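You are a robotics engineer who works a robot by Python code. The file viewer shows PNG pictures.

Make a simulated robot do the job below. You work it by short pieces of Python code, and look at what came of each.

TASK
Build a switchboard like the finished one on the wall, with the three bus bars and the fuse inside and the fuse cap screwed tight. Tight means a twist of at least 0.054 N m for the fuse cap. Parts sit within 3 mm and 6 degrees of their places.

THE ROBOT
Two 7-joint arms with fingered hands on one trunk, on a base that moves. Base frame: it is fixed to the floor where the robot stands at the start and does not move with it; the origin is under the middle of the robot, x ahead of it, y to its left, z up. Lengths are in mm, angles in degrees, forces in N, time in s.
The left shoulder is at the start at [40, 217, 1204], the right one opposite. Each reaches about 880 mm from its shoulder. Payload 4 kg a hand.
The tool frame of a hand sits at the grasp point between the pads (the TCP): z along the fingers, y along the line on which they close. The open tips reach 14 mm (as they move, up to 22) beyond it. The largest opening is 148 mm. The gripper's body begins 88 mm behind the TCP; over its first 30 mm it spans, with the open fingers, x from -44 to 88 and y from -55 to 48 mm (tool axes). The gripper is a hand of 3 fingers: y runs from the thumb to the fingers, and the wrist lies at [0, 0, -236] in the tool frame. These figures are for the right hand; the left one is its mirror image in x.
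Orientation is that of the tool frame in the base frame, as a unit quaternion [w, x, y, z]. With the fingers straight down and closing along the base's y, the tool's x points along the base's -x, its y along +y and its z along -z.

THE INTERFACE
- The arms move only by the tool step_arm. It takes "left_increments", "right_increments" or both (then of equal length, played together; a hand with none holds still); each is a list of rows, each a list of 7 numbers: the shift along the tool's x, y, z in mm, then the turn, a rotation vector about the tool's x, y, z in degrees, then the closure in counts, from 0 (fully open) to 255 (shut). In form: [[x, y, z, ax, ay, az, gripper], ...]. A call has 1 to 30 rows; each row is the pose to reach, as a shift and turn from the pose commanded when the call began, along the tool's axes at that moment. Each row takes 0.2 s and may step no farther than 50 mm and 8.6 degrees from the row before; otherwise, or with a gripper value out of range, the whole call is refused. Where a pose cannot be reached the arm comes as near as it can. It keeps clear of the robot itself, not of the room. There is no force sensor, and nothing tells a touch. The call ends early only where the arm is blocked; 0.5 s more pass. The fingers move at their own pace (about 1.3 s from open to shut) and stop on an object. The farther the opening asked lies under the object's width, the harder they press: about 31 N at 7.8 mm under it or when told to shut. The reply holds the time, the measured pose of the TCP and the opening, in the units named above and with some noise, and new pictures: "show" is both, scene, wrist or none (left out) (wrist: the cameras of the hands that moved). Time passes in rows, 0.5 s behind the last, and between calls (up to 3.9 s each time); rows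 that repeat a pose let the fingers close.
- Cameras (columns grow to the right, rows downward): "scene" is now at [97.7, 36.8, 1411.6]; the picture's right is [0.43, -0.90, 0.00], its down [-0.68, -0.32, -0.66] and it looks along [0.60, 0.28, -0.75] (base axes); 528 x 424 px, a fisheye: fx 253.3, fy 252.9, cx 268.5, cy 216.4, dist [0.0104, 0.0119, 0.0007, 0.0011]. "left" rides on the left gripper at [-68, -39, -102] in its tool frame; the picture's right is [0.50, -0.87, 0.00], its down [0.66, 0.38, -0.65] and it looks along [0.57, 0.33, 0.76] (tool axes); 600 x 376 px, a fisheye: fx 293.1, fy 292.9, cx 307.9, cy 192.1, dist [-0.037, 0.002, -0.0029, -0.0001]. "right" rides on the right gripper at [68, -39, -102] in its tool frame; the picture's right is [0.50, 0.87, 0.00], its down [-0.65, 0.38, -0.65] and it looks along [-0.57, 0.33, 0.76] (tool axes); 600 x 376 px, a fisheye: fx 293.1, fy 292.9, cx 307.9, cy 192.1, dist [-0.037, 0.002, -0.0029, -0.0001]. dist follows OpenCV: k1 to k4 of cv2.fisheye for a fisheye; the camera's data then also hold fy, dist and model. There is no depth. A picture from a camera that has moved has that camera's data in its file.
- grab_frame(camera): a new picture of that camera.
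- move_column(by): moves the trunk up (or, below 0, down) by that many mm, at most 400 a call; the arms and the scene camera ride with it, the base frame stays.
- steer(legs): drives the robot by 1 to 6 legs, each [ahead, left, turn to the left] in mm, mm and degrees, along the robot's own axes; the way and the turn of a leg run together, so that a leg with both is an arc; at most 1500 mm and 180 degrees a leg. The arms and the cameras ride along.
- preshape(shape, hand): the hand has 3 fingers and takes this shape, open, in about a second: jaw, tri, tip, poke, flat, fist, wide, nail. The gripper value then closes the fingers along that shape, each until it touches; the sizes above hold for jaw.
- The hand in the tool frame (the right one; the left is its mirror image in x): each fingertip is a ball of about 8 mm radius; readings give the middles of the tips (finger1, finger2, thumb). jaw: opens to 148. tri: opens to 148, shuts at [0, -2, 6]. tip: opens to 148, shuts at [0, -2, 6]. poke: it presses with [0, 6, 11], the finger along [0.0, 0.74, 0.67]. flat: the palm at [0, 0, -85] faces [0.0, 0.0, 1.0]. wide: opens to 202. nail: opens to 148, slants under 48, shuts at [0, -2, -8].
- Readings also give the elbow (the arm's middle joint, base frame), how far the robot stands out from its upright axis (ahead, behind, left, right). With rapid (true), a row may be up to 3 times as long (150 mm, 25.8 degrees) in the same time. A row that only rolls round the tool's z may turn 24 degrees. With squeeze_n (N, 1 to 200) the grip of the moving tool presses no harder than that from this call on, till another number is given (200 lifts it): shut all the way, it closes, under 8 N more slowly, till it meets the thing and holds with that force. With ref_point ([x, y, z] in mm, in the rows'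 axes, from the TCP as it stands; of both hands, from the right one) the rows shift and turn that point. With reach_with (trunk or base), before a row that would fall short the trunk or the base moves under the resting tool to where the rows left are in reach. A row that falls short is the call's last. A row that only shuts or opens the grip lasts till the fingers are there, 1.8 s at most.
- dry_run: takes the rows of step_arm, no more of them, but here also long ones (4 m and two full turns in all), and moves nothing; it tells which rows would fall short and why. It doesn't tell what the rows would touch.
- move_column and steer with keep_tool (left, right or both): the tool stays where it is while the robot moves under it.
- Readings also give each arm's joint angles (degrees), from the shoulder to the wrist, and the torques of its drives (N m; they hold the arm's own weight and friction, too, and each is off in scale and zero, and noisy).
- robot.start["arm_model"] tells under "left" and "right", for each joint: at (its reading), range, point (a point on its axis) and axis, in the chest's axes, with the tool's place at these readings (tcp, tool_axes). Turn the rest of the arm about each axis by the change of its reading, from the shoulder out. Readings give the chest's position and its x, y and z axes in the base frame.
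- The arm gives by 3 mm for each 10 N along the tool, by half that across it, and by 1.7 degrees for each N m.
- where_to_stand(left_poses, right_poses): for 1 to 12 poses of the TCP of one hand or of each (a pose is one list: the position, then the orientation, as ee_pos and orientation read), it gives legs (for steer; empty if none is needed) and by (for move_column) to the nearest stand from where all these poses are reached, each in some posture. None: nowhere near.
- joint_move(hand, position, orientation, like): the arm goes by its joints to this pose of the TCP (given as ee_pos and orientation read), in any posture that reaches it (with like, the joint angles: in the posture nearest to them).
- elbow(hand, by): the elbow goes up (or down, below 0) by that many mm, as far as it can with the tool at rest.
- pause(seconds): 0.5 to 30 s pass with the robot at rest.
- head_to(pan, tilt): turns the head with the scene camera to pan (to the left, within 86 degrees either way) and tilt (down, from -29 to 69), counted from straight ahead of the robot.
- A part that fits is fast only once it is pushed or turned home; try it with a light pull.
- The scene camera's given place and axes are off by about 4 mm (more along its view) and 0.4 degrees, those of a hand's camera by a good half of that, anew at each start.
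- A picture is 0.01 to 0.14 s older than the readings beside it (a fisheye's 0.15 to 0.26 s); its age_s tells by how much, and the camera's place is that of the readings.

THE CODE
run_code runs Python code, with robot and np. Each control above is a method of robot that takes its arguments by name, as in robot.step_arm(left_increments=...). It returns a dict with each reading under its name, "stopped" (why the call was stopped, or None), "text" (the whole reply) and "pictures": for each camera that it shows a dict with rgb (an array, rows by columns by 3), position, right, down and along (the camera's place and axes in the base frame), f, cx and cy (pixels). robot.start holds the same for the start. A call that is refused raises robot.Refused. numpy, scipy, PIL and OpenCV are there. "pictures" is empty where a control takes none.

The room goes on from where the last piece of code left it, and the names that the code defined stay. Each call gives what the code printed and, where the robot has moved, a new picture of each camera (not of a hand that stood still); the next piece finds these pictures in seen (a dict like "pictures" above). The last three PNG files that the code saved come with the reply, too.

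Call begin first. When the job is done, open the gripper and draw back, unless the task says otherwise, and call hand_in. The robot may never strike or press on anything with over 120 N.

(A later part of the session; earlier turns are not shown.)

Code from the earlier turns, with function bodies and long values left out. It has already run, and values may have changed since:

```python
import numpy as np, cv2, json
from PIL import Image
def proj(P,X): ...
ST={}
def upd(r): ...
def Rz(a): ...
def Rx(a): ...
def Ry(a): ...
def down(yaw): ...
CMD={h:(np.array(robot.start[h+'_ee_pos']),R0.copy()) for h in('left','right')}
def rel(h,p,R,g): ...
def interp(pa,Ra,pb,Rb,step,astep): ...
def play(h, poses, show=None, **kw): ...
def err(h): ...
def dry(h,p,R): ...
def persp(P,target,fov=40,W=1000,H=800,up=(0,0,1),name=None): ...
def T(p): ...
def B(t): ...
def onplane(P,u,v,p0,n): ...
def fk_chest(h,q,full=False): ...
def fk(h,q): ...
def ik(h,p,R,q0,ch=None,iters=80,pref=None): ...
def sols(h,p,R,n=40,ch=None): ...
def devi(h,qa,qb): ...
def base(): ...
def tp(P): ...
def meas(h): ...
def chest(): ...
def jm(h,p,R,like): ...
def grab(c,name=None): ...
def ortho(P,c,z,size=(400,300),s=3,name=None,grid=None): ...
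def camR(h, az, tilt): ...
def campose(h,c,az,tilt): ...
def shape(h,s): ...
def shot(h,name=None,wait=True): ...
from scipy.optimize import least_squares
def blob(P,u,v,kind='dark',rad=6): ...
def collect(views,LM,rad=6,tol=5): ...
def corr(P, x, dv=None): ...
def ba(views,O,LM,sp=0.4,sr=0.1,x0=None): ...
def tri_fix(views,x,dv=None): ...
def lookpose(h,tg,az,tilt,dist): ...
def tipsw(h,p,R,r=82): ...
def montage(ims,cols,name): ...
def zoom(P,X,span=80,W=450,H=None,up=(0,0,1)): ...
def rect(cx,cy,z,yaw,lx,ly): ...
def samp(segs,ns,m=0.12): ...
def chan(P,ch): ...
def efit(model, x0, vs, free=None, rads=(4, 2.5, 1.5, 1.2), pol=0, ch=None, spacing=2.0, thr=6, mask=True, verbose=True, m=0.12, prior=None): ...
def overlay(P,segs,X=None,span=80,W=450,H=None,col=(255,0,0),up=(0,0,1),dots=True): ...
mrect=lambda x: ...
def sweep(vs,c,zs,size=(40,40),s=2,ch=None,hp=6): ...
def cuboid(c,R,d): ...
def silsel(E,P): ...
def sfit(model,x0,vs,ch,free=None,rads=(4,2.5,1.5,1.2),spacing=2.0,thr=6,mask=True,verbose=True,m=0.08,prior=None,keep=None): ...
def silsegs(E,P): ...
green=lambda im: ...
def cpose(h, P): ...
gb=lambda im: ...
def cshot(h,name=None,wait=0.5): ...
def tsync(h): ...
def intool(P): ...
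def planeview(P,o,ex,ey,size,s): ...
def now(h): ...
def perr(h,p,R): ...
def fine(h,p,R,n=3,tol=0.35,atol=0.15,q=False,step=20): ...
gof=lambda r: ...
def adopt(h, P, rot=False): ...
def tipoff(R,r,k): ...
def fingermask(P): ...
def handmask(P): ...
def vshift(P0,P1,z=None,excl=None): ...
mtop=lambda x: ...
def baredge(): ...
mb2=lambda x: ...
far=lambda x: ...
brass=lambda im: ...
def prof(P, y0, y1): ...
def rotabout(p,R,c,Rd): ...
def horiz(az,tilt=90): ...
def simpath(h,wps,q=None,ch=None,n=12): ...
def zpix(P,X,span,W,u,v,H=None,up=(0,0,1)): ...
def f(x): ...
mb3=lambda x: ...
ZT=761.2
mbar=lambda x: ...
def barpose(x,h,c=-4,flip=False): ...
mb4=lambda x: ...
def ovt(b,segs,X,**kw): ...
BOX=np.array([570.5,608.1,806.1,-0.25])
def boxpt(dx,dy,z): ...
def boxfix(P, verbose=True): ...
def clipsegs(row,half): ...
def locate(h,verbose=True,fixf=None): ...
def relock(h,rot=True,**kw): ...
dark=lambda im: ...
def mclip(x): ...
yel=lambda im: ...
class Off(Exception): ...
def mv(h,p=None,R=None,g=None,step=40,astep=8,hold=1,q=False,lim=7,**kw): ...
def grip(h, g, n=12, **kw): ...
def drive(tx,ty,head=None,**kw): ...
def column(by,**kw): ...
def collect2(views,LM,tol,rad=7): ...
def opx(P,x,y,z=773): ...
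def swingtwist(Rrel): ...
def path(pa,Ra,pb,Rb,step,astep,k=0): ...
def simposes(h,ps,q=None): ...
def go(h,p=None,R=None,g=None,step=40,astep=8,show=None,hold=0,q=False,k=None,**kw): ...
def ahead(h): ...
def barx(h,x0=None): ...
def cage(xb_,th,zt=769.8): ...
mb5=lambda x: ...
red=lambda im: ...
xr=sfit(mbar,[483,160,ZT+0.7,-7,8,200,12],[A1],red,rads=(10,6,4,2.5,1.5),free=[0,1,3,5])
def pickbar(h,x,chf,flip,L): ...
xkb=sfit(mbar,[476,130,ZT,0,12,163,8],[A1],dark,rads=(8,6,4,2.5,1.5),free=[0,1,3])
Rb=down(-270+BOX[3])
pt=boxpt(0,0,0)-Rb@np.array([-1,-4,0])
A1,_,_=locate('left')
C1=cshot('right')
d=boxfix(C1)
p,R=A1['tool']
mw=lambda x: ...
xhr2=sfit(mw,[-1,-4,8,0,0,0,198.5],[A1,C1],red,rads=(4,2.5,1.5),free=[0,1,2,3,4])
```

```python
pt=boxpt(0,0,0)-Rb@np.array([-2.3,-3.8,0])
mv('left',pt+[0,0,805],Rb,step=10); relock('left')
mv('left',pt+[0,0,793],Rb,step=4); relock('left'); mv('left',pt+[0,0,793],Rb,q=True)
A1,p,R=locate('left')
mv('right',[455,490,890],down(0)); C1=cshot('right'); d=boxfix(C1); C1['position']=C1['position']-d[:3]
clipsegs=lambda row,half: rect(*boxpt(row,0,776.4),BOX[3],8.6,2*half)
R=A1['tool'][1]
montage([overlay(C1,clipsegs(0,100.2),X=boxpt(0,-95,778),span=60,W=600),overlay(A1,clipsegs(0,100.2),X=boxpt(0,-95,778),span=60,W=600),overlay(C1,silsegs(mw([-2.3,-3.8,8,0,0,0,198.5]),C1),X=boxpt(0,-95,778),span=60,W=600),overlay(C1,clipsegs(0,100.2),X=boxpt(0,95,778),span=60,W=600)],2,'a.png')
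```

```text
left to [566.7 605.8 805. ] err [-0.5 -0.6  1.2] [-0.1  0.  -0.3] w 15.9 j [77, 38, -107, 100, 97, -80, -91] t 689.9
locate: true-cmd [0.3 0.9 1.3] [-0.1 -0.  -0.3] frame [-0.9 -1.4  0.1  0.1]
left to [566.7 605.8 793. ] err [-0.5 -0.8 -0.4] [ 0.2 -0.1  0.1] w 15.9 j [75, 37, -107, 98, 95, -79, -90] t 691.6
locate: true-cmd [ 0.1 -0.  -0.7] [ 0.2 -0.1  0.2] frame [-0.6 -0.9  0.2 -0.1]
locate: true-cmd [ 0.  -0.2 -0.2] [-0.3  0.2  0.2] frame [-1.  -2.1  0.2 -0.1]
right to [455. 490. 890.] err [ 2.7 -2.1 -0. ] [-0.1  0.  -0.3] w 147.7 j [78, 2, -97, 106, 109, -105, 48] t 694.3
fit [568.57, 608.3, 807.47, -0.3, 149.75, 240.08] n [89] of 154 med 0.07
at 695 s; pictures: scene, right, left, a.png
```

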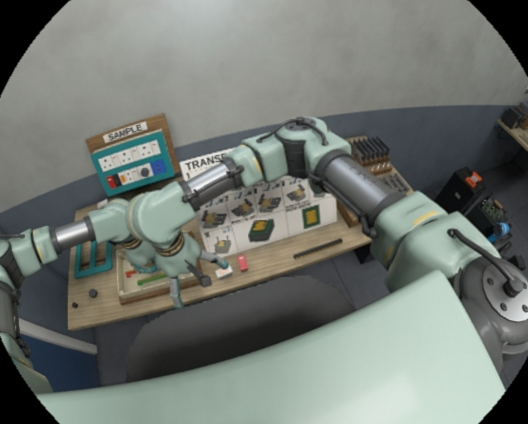

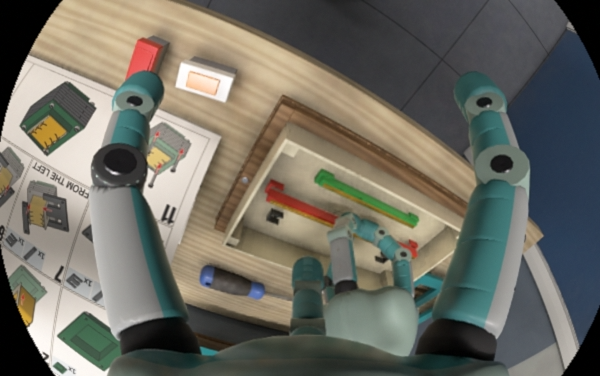

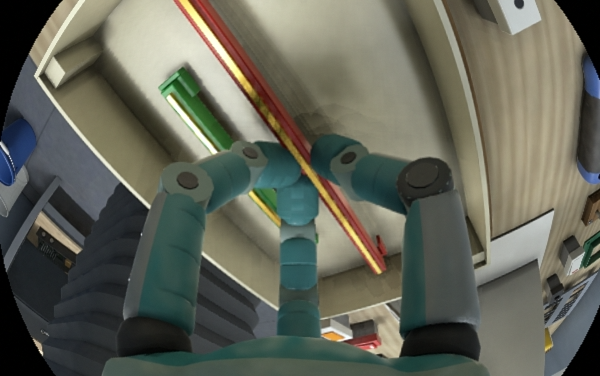

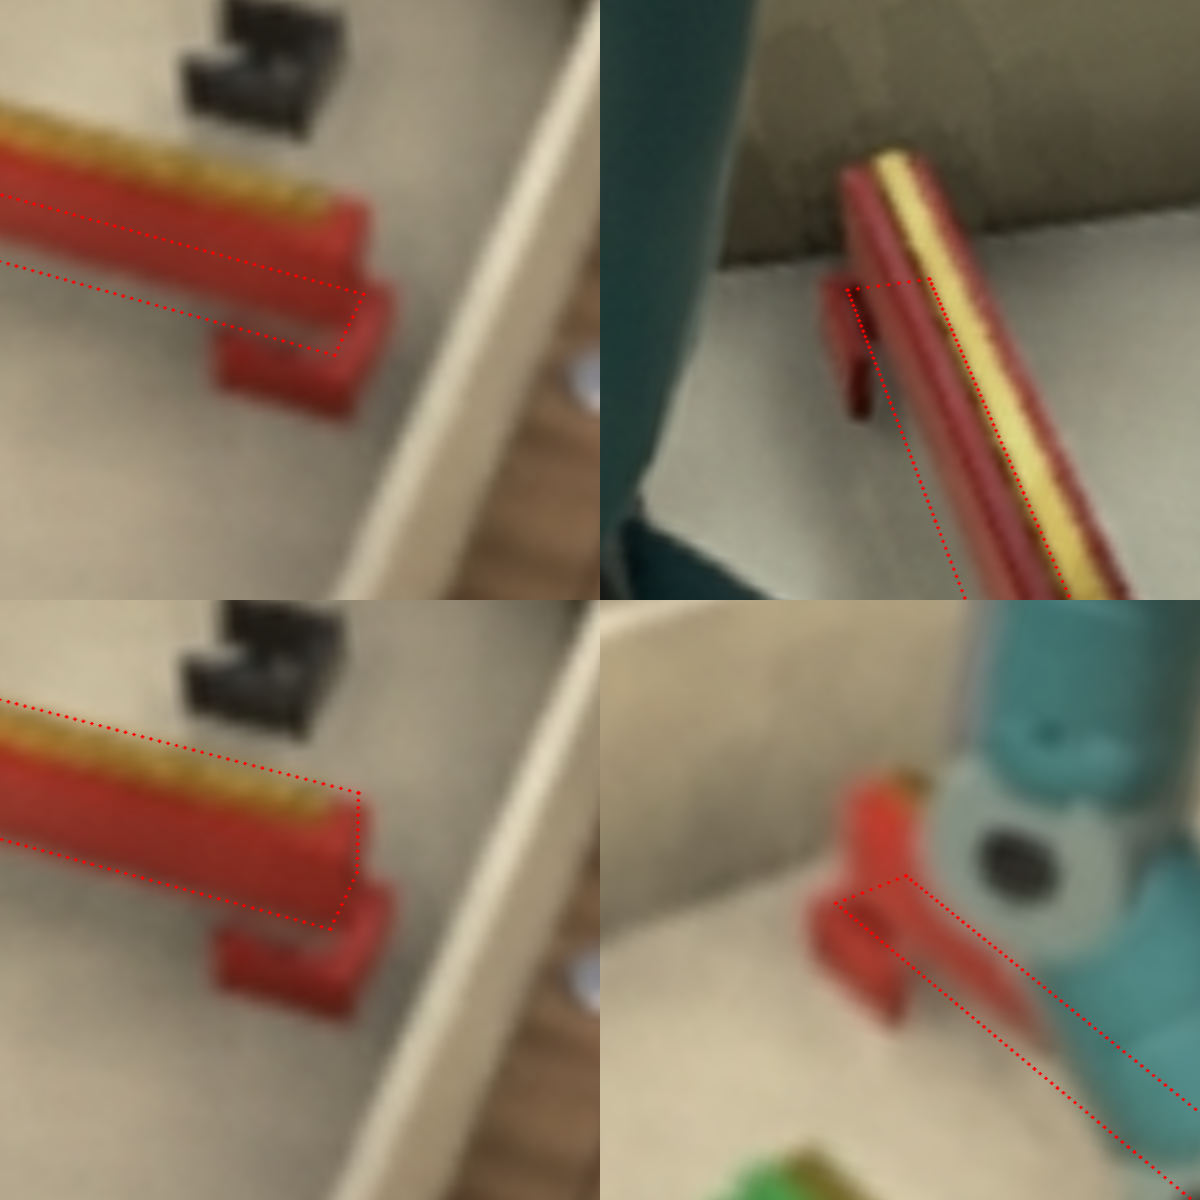

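```python
def press(h,p,zs,R=None,step=1.5,fixf=None,cb=None):
    out=[]
    for z in zs:
        r=go(h,[p[0],p[1],z],R,step=step,hold=1)
        if r['stopped']: tsync(h); raise Off('stopped')
        Q,pp,RR=locate(h,verbose=False,fixf=fixf); out.append((Q,pp)); print(z,'true',pp,'dz %.1f'%(pp[2]-z),ST[h+'_fingertips'])
        if pp[2]-z>11: print('too much'); break
    return out
o=press('left',pt+[0,0.7,0],[789,786,783,780,777.5,783,785.5,787,783.5])
C1=cshot('right'); d=boxfix(C1); C1['position']=C1['position']-d[:3]
Image.fromarray(zoom(C1,boxpt(0,-20,778),span=230,W=1200,H=700)).save('a.png')
```

```text
789 true [566.7 605.8 788.5] dz -0.5 [[-5.9, 5.6, 3.0], [5.6, 5.3, 1.9], [0.2, -13.3, 4.3]]
786 true [566.6 605.8 785.8] dz -0.2 [[-5.8, 4.8, 1.9], [5.6, 5.3, 1.9], [0.2, -13.3, 4.3]]
783 true [567.  606.3 783.9] dz 0.9 [[-5.8, 4.8, 1.9], [4.5, 5.0, 2.1], [0.2, -13.3, 4.3]]
780 true [566.8 606.4 783.3] dz 3.3 [[-6.2, 6.9, 2.5], [4.5, 5.0, 2.1], [0.2, -13.3, 4.3]]
777.5 true [567.  606.5 782.8] dz 5.3 [[-6.2, 6.9, 2.5], [5.3, 5.7, 2.0], [0.2, -13.3, 4.3]]
783 true [566.8 606.4 783.6] dz 0.6 [[-6.2, 6.9, 2.5], [5.3, 5.7, 2.0], [0.2, -13.3, 4.3]]
785.5 true [566.6 606.8 784.3] dz -1.2 [[-5.7, 4.7, 1.7], [4.6, 4.5, 2.5], [0.2, -13.3, 4.3]]
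787 true [566.6 608.1 784.5] dz -2.5 [[-5.7, 4.7, 1.7], [4.6, 4.5, 2.5], [0.2, -13.3, 4.3]]
783.5 true [566.7 606.6 784. ] dz 0.5 [[-5.7, 4.7, 1.7], [4.6, 4.5, 2.5], [0.2, -13.3, 4.3]]
fit [568.57, 608.13, 807.58, -0.33, 149.75, 240.08] n [85] of 154 med 0.06
at 707 s; pictures: scene, left, a.png
```

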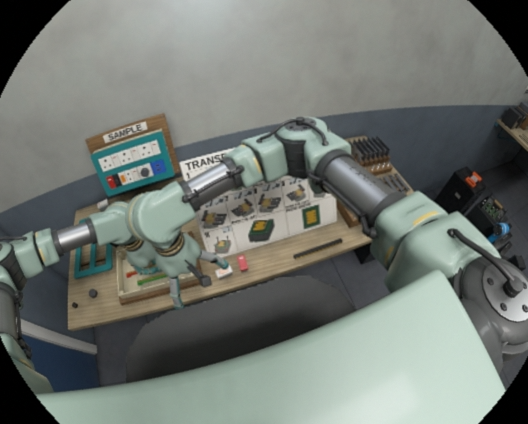

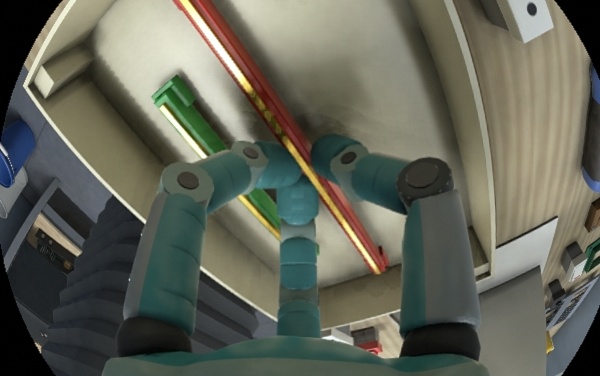

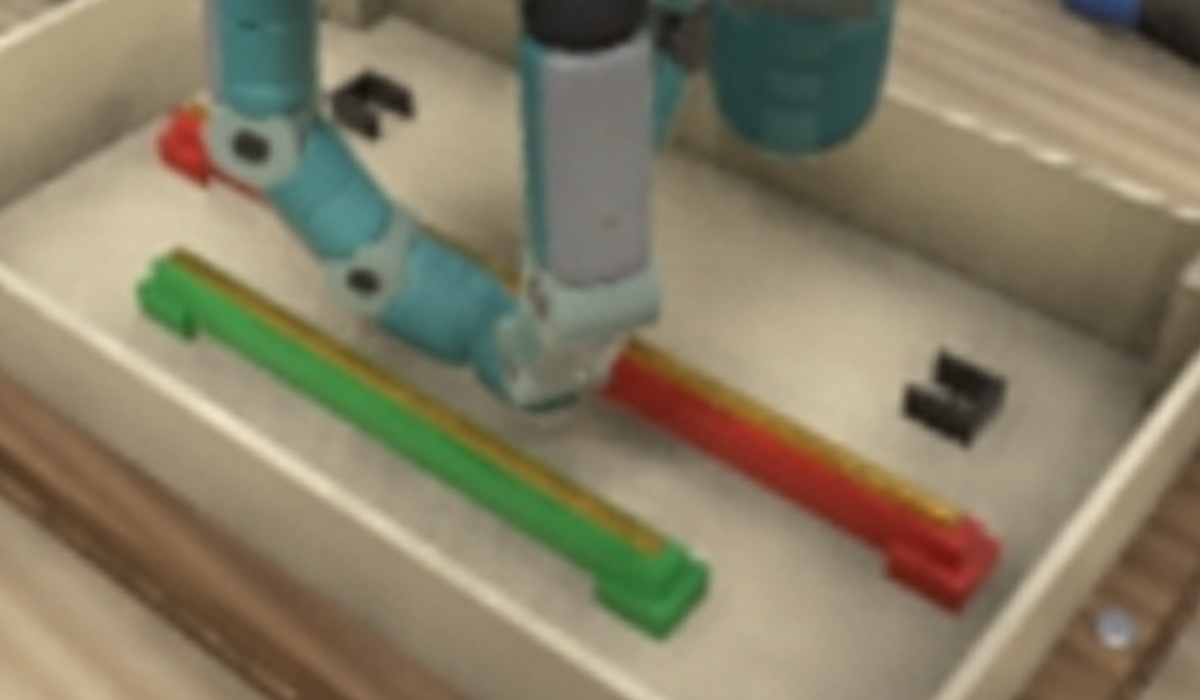

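```python
grip('left',gof(20)); mv('left',CMD['left'][0]+[0,0,80],step=10)
mv('right',[450,200,1000],down(10))
mv('left',[480,600,900])
drive(100,100)
shape('left','nail')
mv('left',[475,200,850],down(-270),g=gof(23)); grip('left',gof(23)); A1=cshot('left')
xkb=sfit(mbar,xkb,[A1],dark,rads=(6,4,2.5,1.5),free=[0,1,3])
Image.fromarray(overlay(A1,silsegs(mbar(xkb),A1),span=240,W=800)).save('a.png')
```

```text
left to [566.7 606.5 863.5] err [-2.3  0.3 -1.1] [-0.2  0.1  0.2] w 22.9 j [85, 39, -107, 106, 104, -84, -87] t 712.5
right to [ 450.  200. 1000.] err [ 1.3 -0.9  0.2] [ 0.3 -0.  -0.3] w 147.7 j [87, 52, -87, 136, 125, -111, 20] t 715.5
left to [480. 600. 900.] err [-2.6 -0.8 -0. ] [-0.2  0.1  0.2] w 22.9 j [88, 44, -111, 126, 101, -87, -70] t 716.7
base [96.9 96.8  9.4] None t 719.4
left to [475. 200. 850.] err [ 0.4  2.9 -1. ] [ 0.1  0.2 -0.3] w 77.3 j [81, 29, -112, 120, 95, -86, -60] t 721.7
sfit [473.25, 123.72, 761.2, 0.24, 12.0, 163.0, 8.0] n [(63, 98)] med 0.14
at 724 s; pictures: scene, right, left, a.png
```

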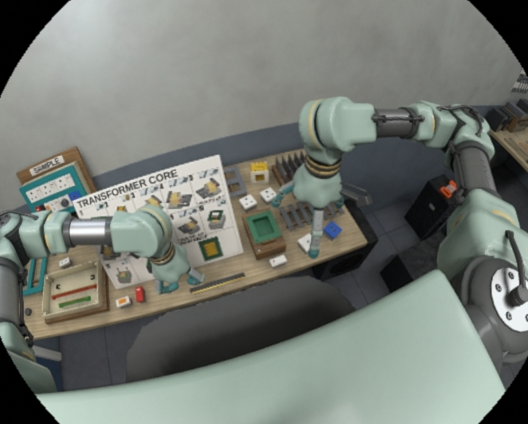

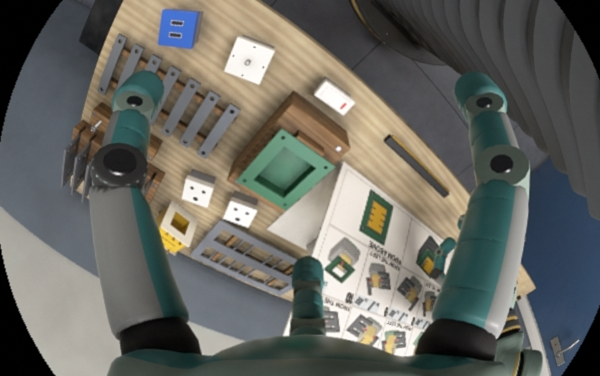

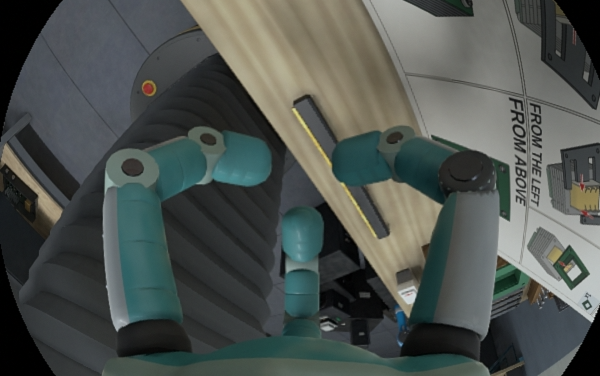

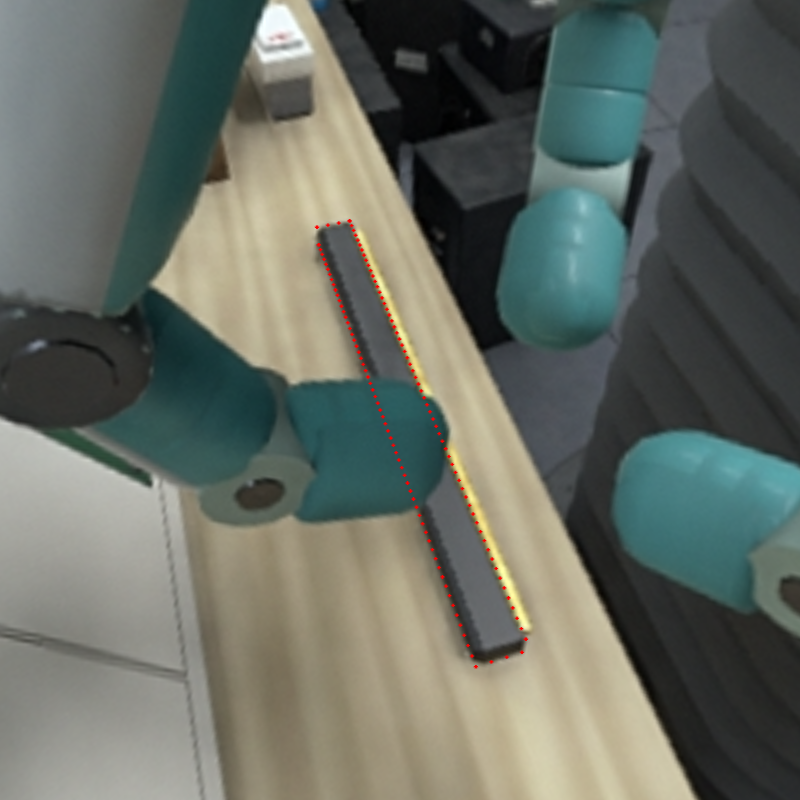

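```python
adopt('left',A1); Rn=down(-270+xkb[3]); pn=np.array([xkb[0]-5.3,xkb[1]+46,0])
mv('left',pn+[0,0,785],Rn,step=15); A1=cshot('left')
y=sfit(mbar,xkb,[A1],dark,rads=(4,2.5,1.5),free=[0,3]); print(y[0]-A1['tool'][0][0]); assert abs(y[0]-A1['tool'][0][0]-5.3)<2.5
adopt('left',A1); pn[0]=y[0]-5.3
mv('left',pn+[0,0,768],step=5); mv('left',pn+[0,0,760.3],step=2,hold=2); print(ST['left_fingertips'])
mv('left',g=gof(13),squeeze_n=8,hold=4); print(ST['left_fingertips']); a=cshot('left')
mv('left',pn+[0,0,775],step=3); print(ST['left_fingertips']); b=cshot('left')
mv('left',pn+[0,0,800],step=5); print(ST['left_fingertips']); c_=cshot('left')
montage([zoom(P,P['tool'][0]+[5,-10,5],span=170,W=480) for P in(a,b,c_)],3,'a.png')
b=c_; Xe=b['tool'][0]+[5,33,3]; Xf=b['tool'][0]+[5,-124,3]
montage([zoom(b,Xe,span=40,W=700),zoom(b,Xf,span=50,W=700)],2,'b.png')
```

```text
left to [468.  169.7 785. ] err [ 1.   0.9 -0.2] [ 0.  -0.1 -0. ] w 31.1 j [73, 23, -113, 112, 86, -83, -59] t 725.9
sfit [474.0, 123.72, 761.2, 0.16, 12.0, 163.0, 8.0] n [(72, 98)] med 0.13
5.12626783831837
left to [468.7 169.7 768. ] err [-0.8  0.5 -0.4] [-0.  -0.2  0. ] w 31.1 j [71, 22, -113, 110, 84, -82, -60] t 727.6
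left to [468.7 169.7 760.3] err [-0.7 -0.3 -1.2] [-0.  -0.2  0. ] w 31.1 j [70, 22, -113, 108, 83, -82, -60] t 728.8
[[-19.8, 10.8, -8.2], [19.6, 11.1, -8.1], [-1.1, -23.9, -7.8]]
left to [468.7 169.7 760.3] err [-0.8 -0.4 -0.9] [-0.  -0.2  0. ] w 20.0 j [70, 22, -113, 108, 83, -82, -60] t 730.2
[[-12.1, 8.8, -10.3], [12.7, 9.2, -10.0], [0.0, -18.9, -9.2]]
left to [468.7 169.7 775. ] err [-0.7 -2.6 -2.1] [-0.  -0.1  0.1] w 14.9 j [71, 22, -113, 110, 85, -83, -59] t 732.3
[[-8.9, 6.2, -10.4], [9.9, 7.3, -10.6], [0.2, -17.7, -7.0]]
left to [468.7 169.7 800. ] err [ 0.1 -0.4  2. ] [-0.1 -0.1  0. ] w 14.8 j [75, 23, -112, 114, 88, -84, -57] t 734.2
[[-8.9, 6.2, -10.4], [9.9, 7.3, -10.6], [0.2, -17.7, -7.0]]
at 735 s; pictures: scene, left, a.png, b.png
```

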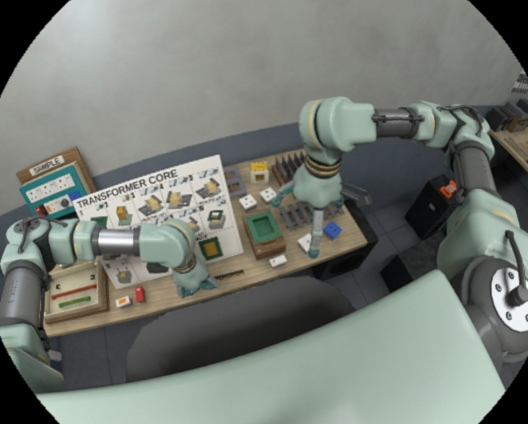

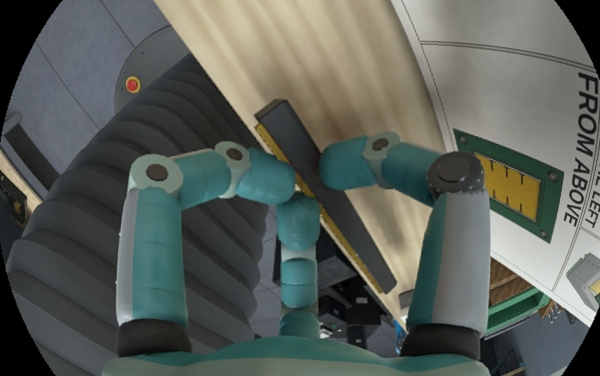

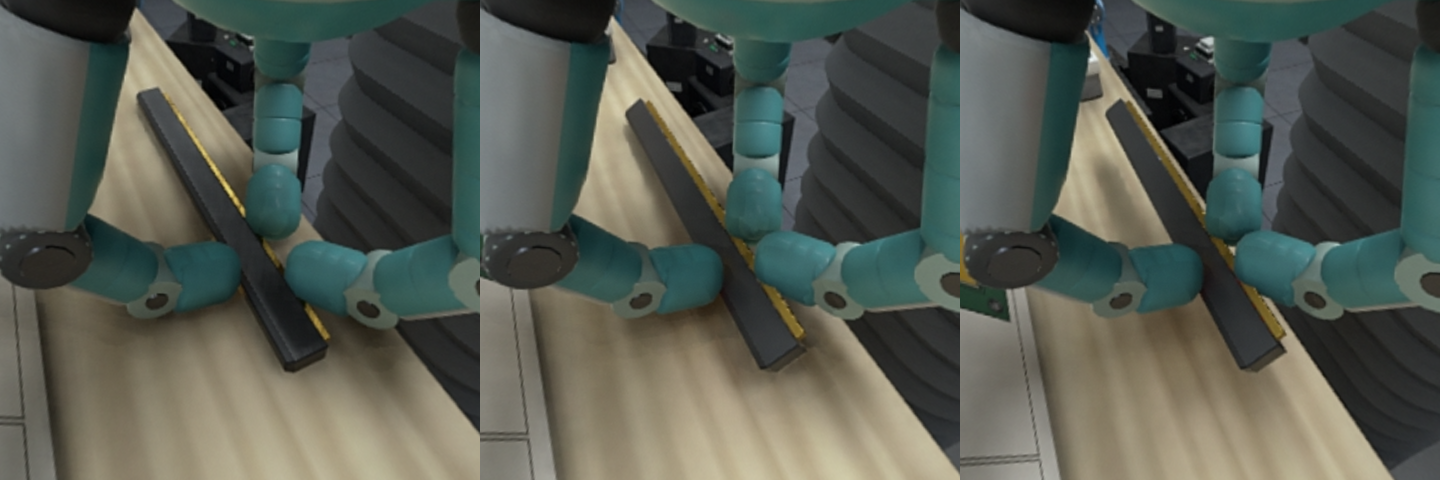

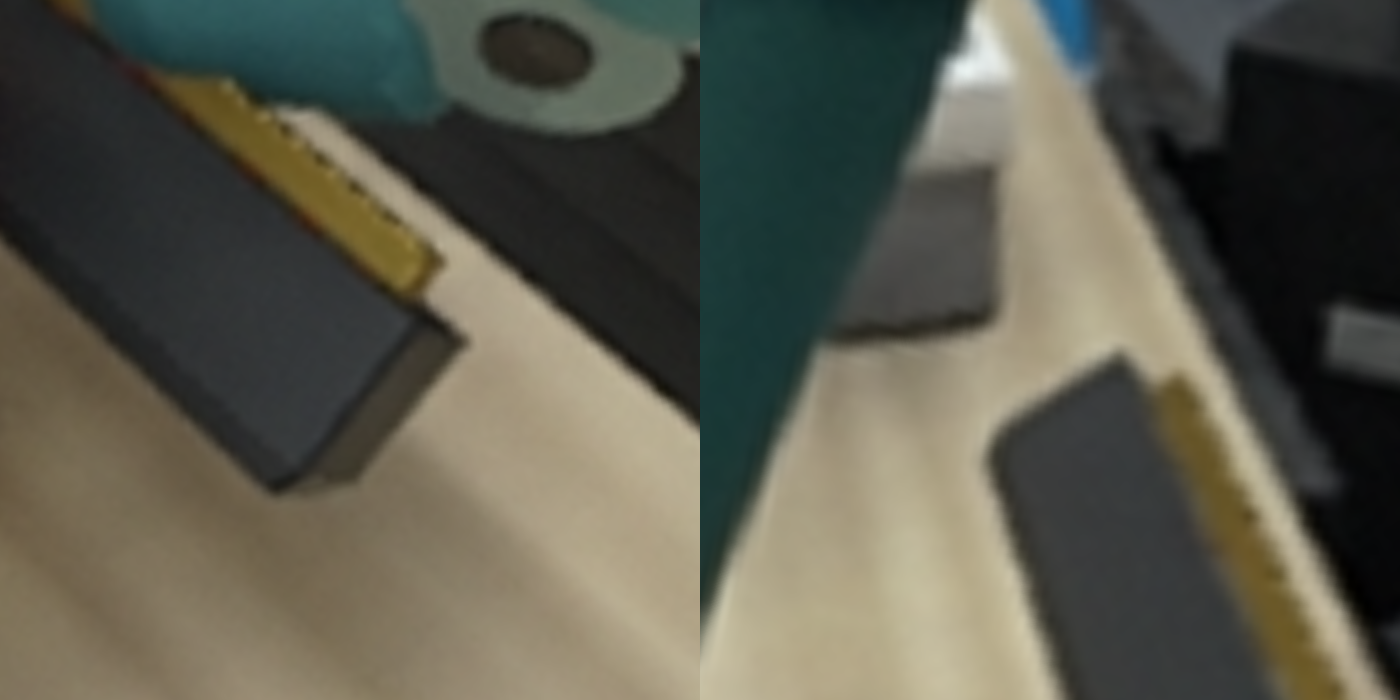

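```python
Q=intool(b); Lh=81.5
pk=[(zpix(b,Xe,40,700,418,308),[-Lh,6,-4]),(zpix(b,Xe,40,700,298,463),[-Lh,-4.5,-4]),(zpix(b,Xe,40,700,468,343),[-Lh,6,4]),(zpix(b,Xe,40,700,357,478),[-Lh,-4.5,4]),(zpix(b,Xf,50,700,422,352),[Lh,6,-4]),(zpix(b,Xf,50,700,300,432),[Lh,-4.5,-4])]
def f(x):
    R=Rz(x[3])@Ry(x[4])@Rx(x[5]); return np.r_[np.concatenate([proj(Q,x[:3]+R@np.array(m))-uv for uv,m in pk]),((x[:3]+R@np.array([-46,0,0]))[2]+2.5)*0.5]
s=least_squares(f,[46,-5,-2,0,0,-25]); print(s.x,s.fun); xhk=s.x; ref=b['rgb'].copy()
mv('left',[490,220,850],step=10)
mv('left',[490,380,850],step=15)
column(95,keep_tool='left')
drive(100,490)
print(CMD['left'][0],CMD['right'][0],ST['left_fingertips'],ST['left_joint angles'],ST['left_elbow'])
```

```text
[ 44.   -4.8   0.3   1.8  -3.6 -27.7] [-0.2 -0.7 -0.  -0.2 -0.3  0.9  0.5  0.  -0.3 -0.4  0.2  0.3 -0.1]
left to [490. 220. 850.] err [ 0.3  0.8 -1.6] [-0.  -0.2 -0.1] w 14.7 j [82, 32, -111, 118, 95, -84, -64] t 736.7
left to [490. 380. 850.] err [-0.6  0.6 -0.4] [-0.  -0.2  0. ] w 14.7 j [82, 57, -111, 119, 94, -80, -89] t 740.0
column None [-506.0, 0.0] [ 104.6   98.2 1333.2]
base [102.8 487.1   9.8] None t 745.1
[491.4 773.7 850. ] [ 456.   277.9 1090.1] [[-7.5, 7.4, -10.2], [9.9, 7.3, -10.6], [0.2, -17.7, -7.0]] [69.7, 52.2, -111.2, 108.8, 82.4, -70.9, -93.6] [199.9, 1022.5, 1236.5]
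at 745 s; pictures: scene, right, left
```

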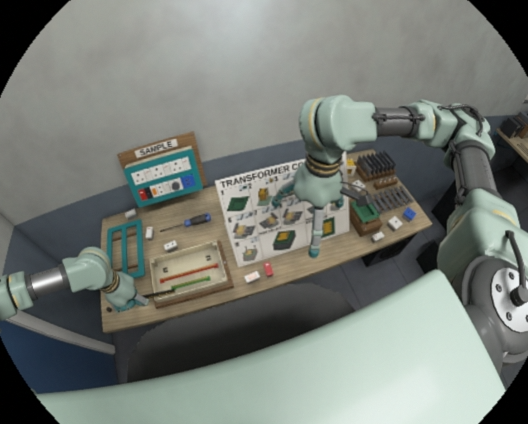

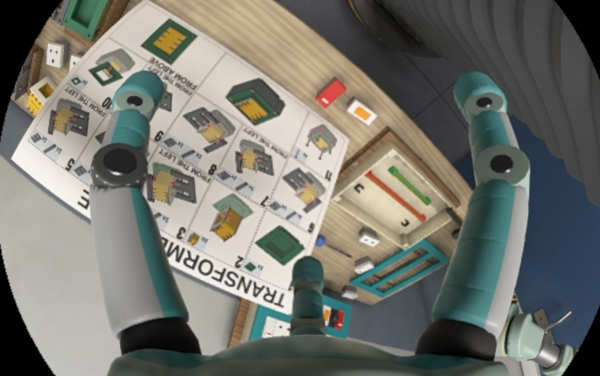

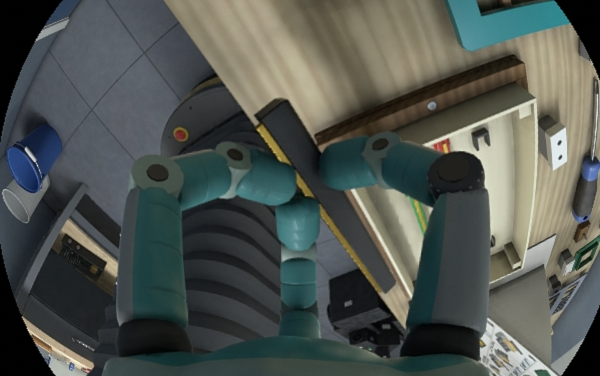

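```python
def elbow(h,by):
    r=upd(robot.elbow(hand=h,by=float(by))); tsync(h); print('elbow',r['stopped'],ST[h+'_joint angles'],T(ST[h+'_elbow'])); return r
elbow('left',-125)
mv('left',[470,810,845],down(-270),step=10)
mv('left',[460,790,845],down(-145),step=15,astep=6)
Rin=Rz(xhk[3])@Ry(xhk[4])@Rx(xhk[5]); dvec=Rz(35)@np.array([1,0,0.]); Rw=np.stack([dvec,[0,0,1.],np.cross(dvec,[0,0,1.])],1); Rh=Rw@Rin.T
print(dry('left',[442,760,830],Rh)[:200])
mv('left',[442,760,830],Rh,step=10,astep=4); print(ST['left_fingertips'])
mv('left',[436,742,790],step=8)
b=cshot('left'); Q=intool(b); mb5=lambda x: cuboid(x[:3],Rz(x[3])@Ry(x[4])@Rx(x[5]),[163,12,8])
Image.fromarray(ovt(b,[e[:2] for e in mb5(xhk)],[25,-6,0],span=180,W=1200,H=600)).save('a.png')
print((b['tool'][1]@Rin).round(3).tolist(), b['tool'][0]+b['tool'][1]@xhk[:3])
```

```text
elbow None [28.5, 48.1, -51.7, 108.8, 85.8, -108.0, -97.7] [ 279.3  961.4 1109.6]
left to [470. 810. 845.] err [ 0.7 -0.7 -0.3] [-0.   0.   0.2] w 14.1 j [25, 54, -50, 110, 84, -102, -104] t 748.4
left to [460. 790. 845.] err [ 0.6  0.3 -1.1] [ 0.2 -0.2  0. ] w 14.0 j [20, 50, -45, 113, 84, -108, 25] t 753.2
every row is in reach
left fingertips at the last pose, as now bent (base frame): [[301.0, 822.0, 841.0], [313.0, 835.0, 841.0], [301.0, 834.0, 817.0]]
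left to [442. 760. 830.] err [ 0.7  2.1 -2.3] [ 0.2 -0.2 -0.1] w 13.8 j [-22, 45, -11, 96, 127, -39, -85] t 757.0
[[-7.0, 5.9, -11.9], [8.6, 7.4, -10.3], [0.2, -17.7, -7.0]]
left to [436. 742. 790.] err [3.1 2.3 0.9] [ 0.3 -0.2 -0.1] w 13.8 j [-20, 39, -12, 89, 126, -42, -90] t 758.7
[[0.821, -0.003, 0.571], [0.571, -0.005, -0.821], [0.006, 1.0, -0.002]] [471.8 773.1 786.7]
at 759 s; pictures: scene, left, a.png
```

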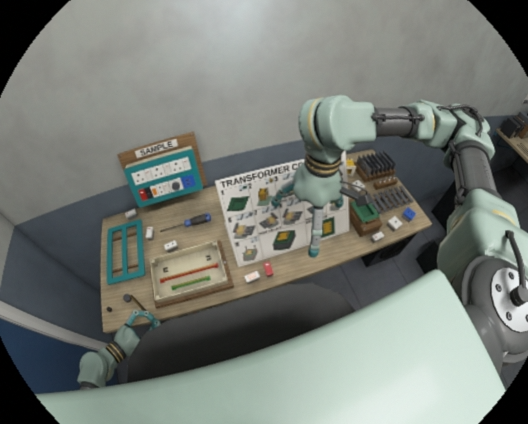

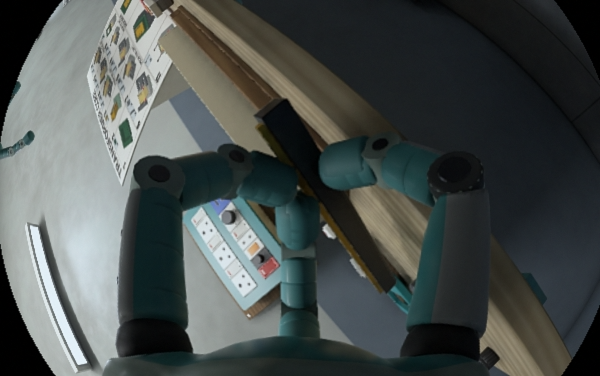

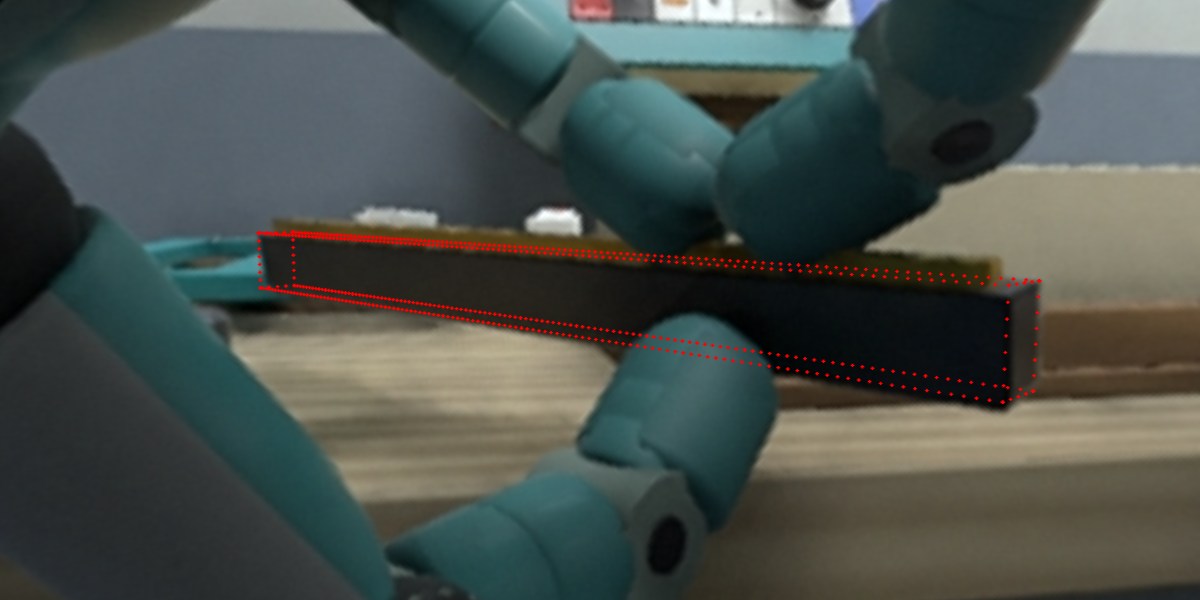

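```python
mv('left',[434.5,742,776],step=4); t0_=np.array(ST['left_fingertips']); ims=[]
for z in(773.5,772.3,771.3,770.5,769.7):
    mv('left',[434.5,742,z],step=4,q=True); P=cshot('left'); t=np.array(ST['left_fingertips'])
    ims.append(zoom(P,P['tool'][0]+P['tool'][1]@np.array([25,-6,0]),span=180,W=700,H=280)); print(z,t.tolist(),(P['tool'][0]+P['tool'][1]@xhk[:3])[2]-6)
    if np.abs(t-t0_).max()>0.3 and z<772: break
montage(ims,2,'a.png')
```

```text
left to [434.5 742.  776. ] err [ 1.5  1.8 -1.8] [ 0.2 -0.2 -0. ] w 13.8 j [-19, 37, -12, 86, 127, -44, -92] t 760.5
773.5 [[-7.0, 5.9, -11.9], [8.6, 7.4, -10.3], [0.2, -17.7, -7.0]] 761.0075956307437
772.3 [[-7.0, 5.9, -11.9], [8.6, 7.4, -10.3], [0.2, -17.7, -7.0]] 761.583812768604
771.3 [[-7.3, 7.5, -11.0], [7.3, 7.1, -10.8], [0.2, -17.7, -7.0]] 761.2868541375069
at 764 s; pictures: scene, left, a.png
```

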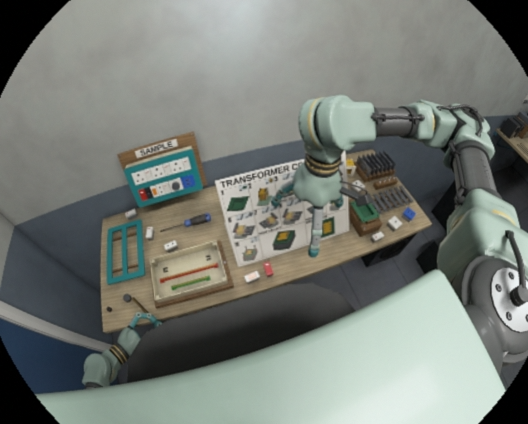

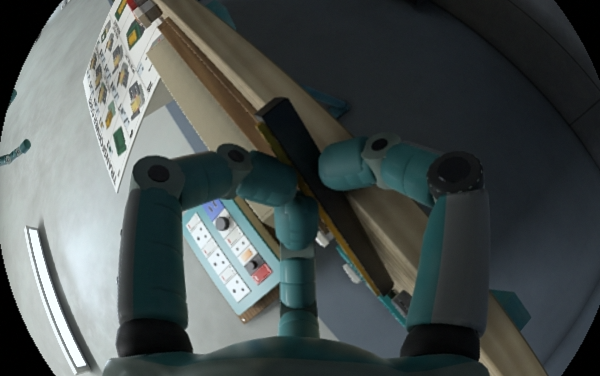

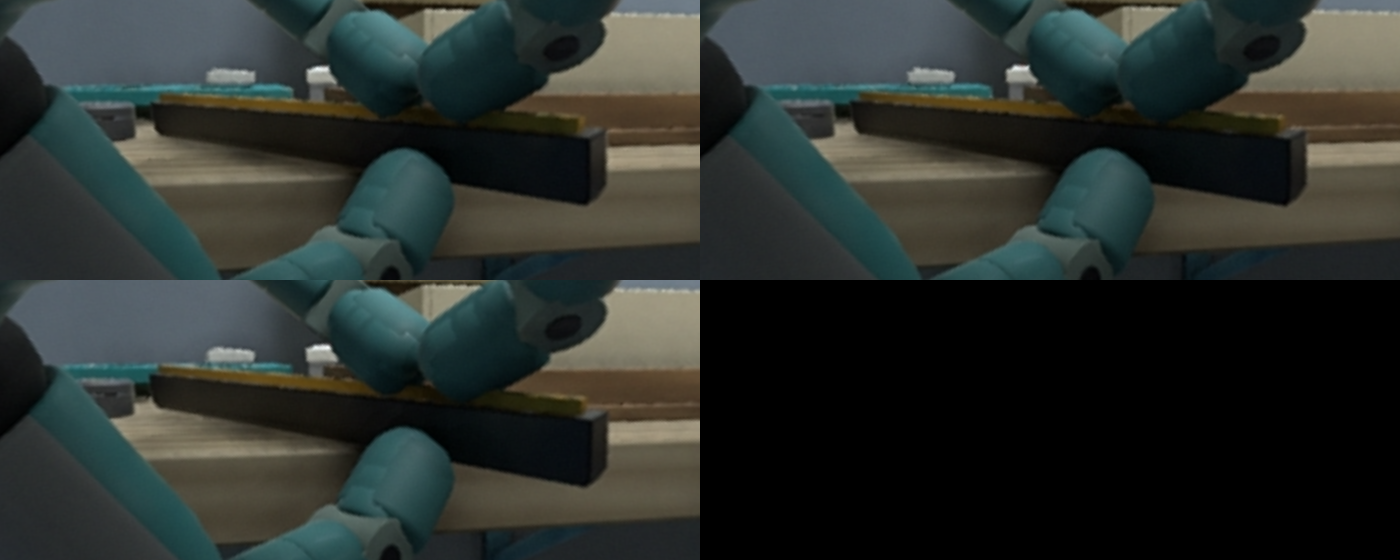

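```python
p,R=CMD['left']; p=p+[0,0,1.2]
mv('left',p,q=True)
play('left',[(p,R,g) for g in(238,232,226,220,214,208,200,190,190)]); a=cshot('left'); print(ST['left_fingertips'])
im=zoom(a,a['tool'][0]+a['tool'][1]@np.array([25,-6,0]),span=180,W=1000,H=400)
u=Rh[:,2].copy(); u[2]=0; u/=np.linalg.norm(u)
mv('left',CMD['left'][0]-45*u+[0,0,2],step=8)
mv('left',CMD['left'][0]+[0,0,85],step=20)
mv('left',[465,775,860],down(-145),astep=6)
shape('left','jaw'); grip('left',gof(24))
A1=cshot('left')
xk5=sfit(mbar,[470,771,ZT+0.7,-55,8,163,12],[A1],dark,rads=(6,4,2.5,1.5),free=[0,1,3])
montage([im,overlay(A1,silsegs(mbar(xk5),A1),span=260,W=1000,H=700)],1,'a.png')
```

```text
[[-23.9, 13.9, -8.0], [23.1, 13.9, -8.2], [-0.8, -27.2, -8.0]]
left to [406.1 776.9 774.5] err [ 0.7  2.3 -0.5] [ 0.3 -0.2 -0. ] w 37.5 j [-23, 38, -6, 83, 133, -50, -96] t 768.9
left to [406.1 776.9 859.5] err [ 0.9  0.6 -0.2] [ 0.2 -0.2  0. ] w 37.5 j [-32, 48, -4, 103, 129, -39, -85] t 770.4
left to [465. 775. 860.] err [ 0.7  2.1 -0.3] [ 0.1 -0.2 -0. ] w 37.5 j [25, 50, -50, 115, 86, -110, 30] t 773.3
sfit [469.11, 771.08, 761.9, -55.01, 8.0, 163.0, 12.0] n [(65, 100)] med 0.18
at 779 s; pictures: scene, left, a.png
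```

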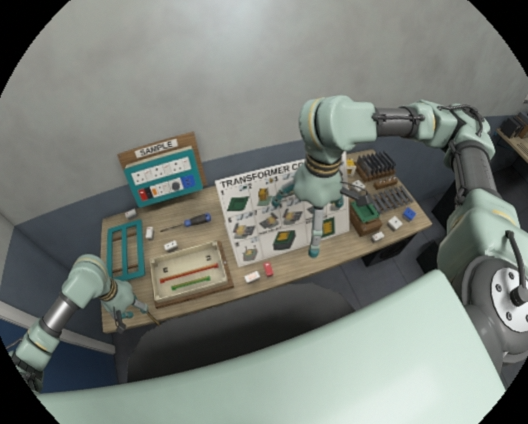

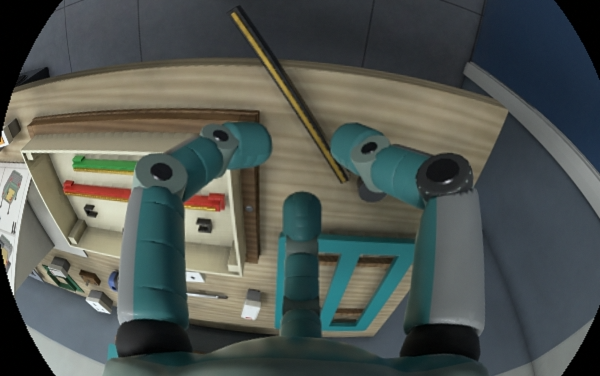

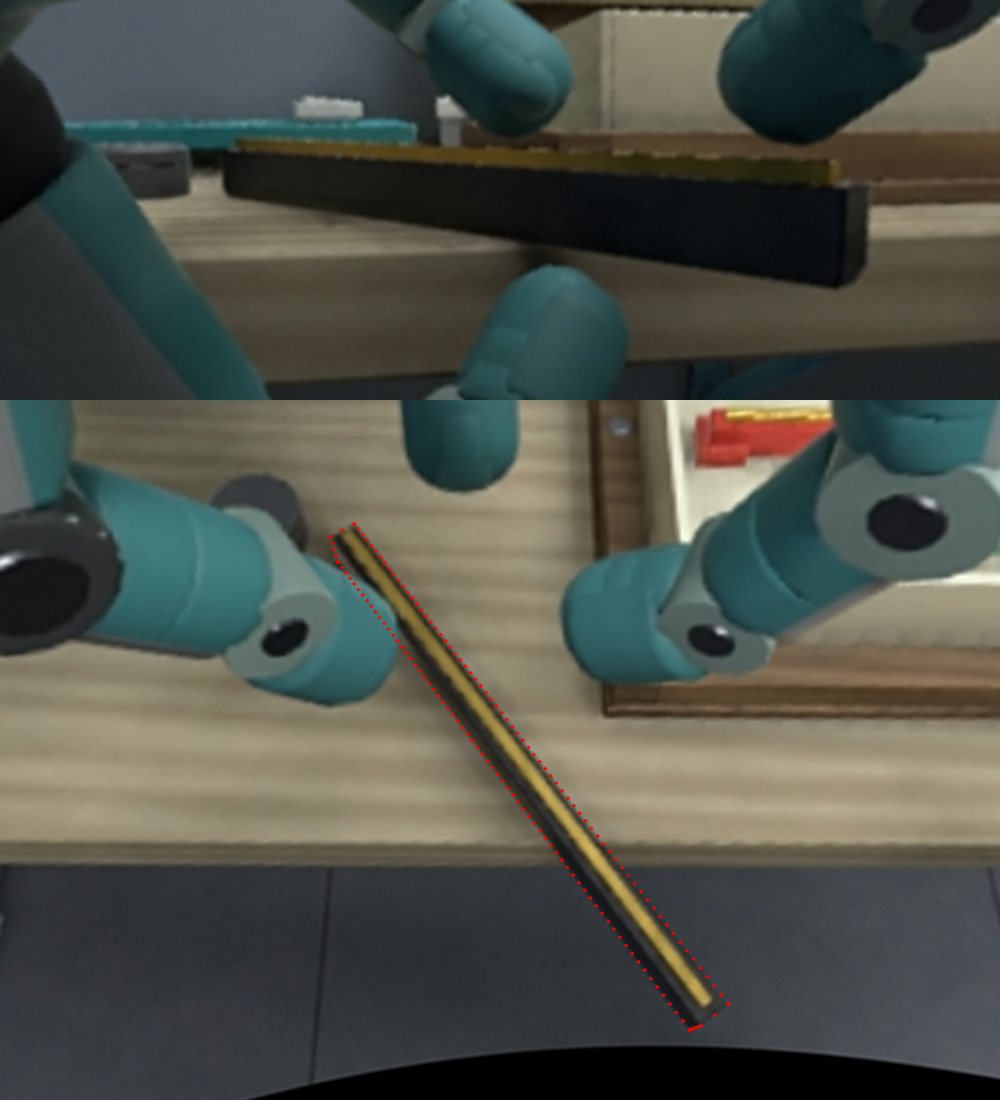

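```python
import inspect
A=cshot('left'); print(A['tool'][0],CMD['left'][0],A['tips'])
y=sfit(mbar,xk5,[A],dark,rads=(4,2.5,1.5),free=[0,1,3]); print(y)
Image.fromarray(A['rgb']).save('a.png')
Image.fromarray(overlay(A,silsegs(mbar(y),A),[y[0],y[1],768],220,900)).save('b.png')
p,R=barpose(y,'left'); print(p)
for k in ['th','f1','f2']: print(k,p+tipoff(R,23,k))
```

```text
[466.1 777.1 859.5] [465. 775. 860.] [[-20.9  12.2   6.1]
 [ 21.4  12.4   6.5]
 [ -0.3 -23.8   5.5]]
sfit [469.12, 771.07, 761.9, -55.01, 8.0, 163.0, 12.0] n [(66, 100)] med 0.17
[469.1 771.1 761.9 -55.    8.  163.   12. ]
[471.4 767.8   0. ]
th [458.2 786.6  -6. ]
f1 [461.7 746.9  -6. ]
f2 [494.3 769.8  -6. ]
at 779 s; pictures: scene, a.png, b.png
```

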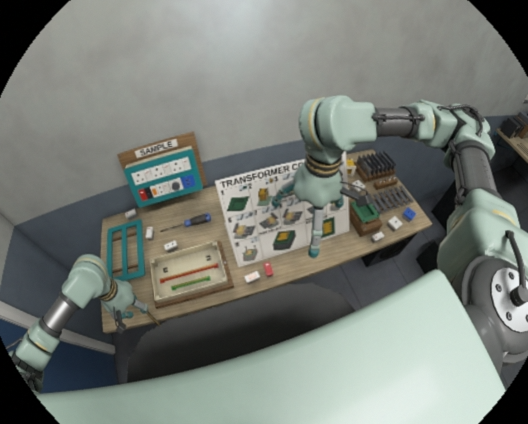

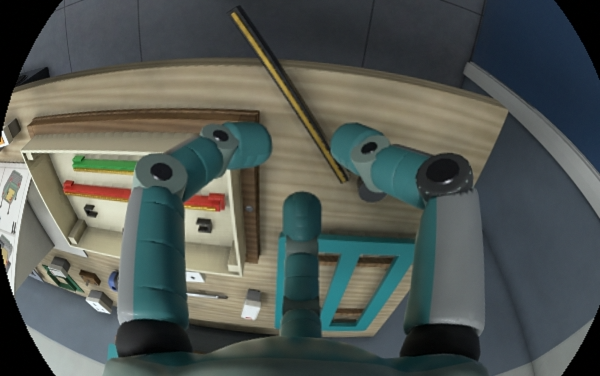

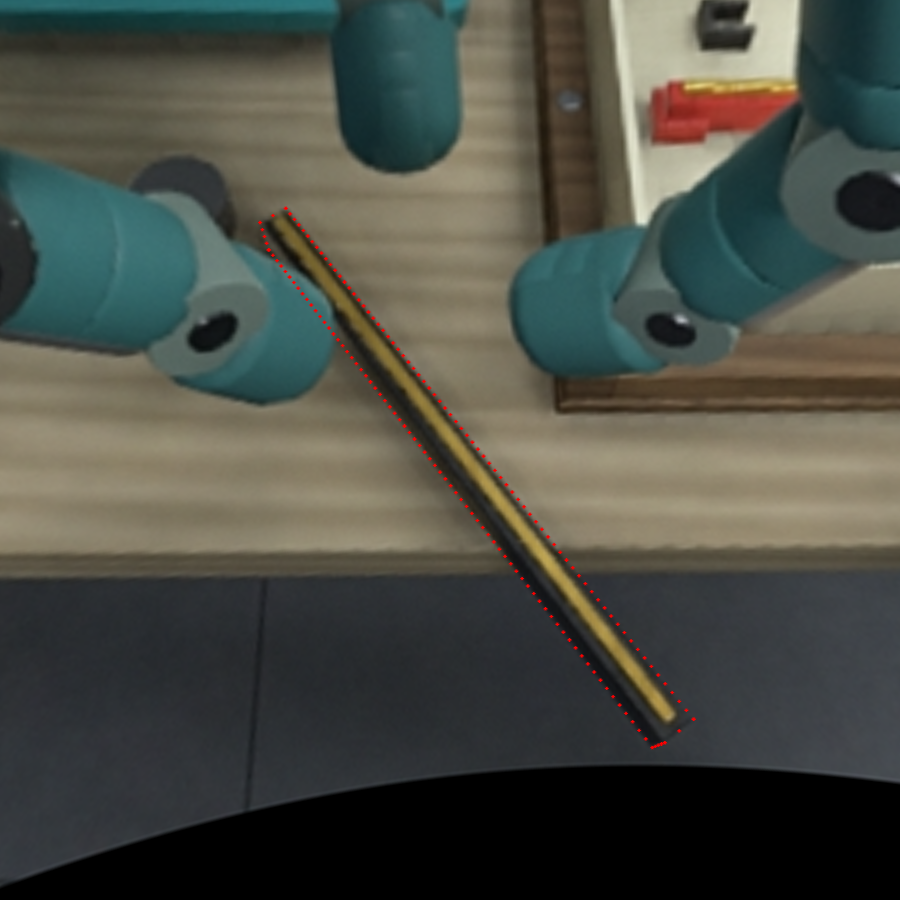

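```python
xhk2=pickbar('left',xk5,dark,False,163); print(xhk2)
```

```text
left to [471.4 767.8 850. ] err [ 1.7  3.  -1. ] [-0.  -0.2  0.1] w 30.6 j [25, 48, -50, 112, 84, -109, 29] t 780.7
left to [471.4 767.8 800. ] err [ 1.3  2.1 -0.8] [ 0.  -0.2  0.1] w 30.6 j [22, 45, -50, 104, 76, -101, 21] t 783.1
sfit [468.17, 770.53, 761.9, -54.98, 8.0, 163.0, 12.0] n [(71, 100)] med 0.26
[ 1.3  2.  -0.8]
left to [470.5 767.3 785. ] err [ 0.1 -0.5  1.1] [ 0.  -0.2  0. ] w 30.6 j [21, 44, -50, 102, 74, -100, 20] t 784.3
left to [470.5 767.3 775.8] err [ 0.5 -0.6 -1.6] [-0.1 -0.2 -0. ] w 30.6 j [20, 43, -49, 101, 72, -99, 18] t 785.2
sfit [469.24, 770.33, 761.9, -54.86, 8.0, 163.0, 12.0] n [(55, 100)] med 0.26
in tool [ 0.5 -4.1 13. ]
[[-6.4, 6.2, 2.7], [5.8, 6.1, 2.2], [0.0, -13.0, 3.8]]
left to [470.4 767.4 805.8] err [-0.8 -0.9  0.4] [ 0.1 -0.2  0. ] w 18.3 j [21, 45, -49, 106, 77, -104, 23] t 789.7
[[-6.4, 6.2, 2.7], [5.8, 6.1, 2.2], [0.0, -13.0, 3.8]]
sfit [0.37, -3.35, 8.0, -0.74, 0.0, 0.0, 163.0] n [(59, 98)] med 0.41
[  0.4  -3.3   8.   -0.7   0.    0.  163. ]
at 790 s; pictures: scene, left, a.png
```

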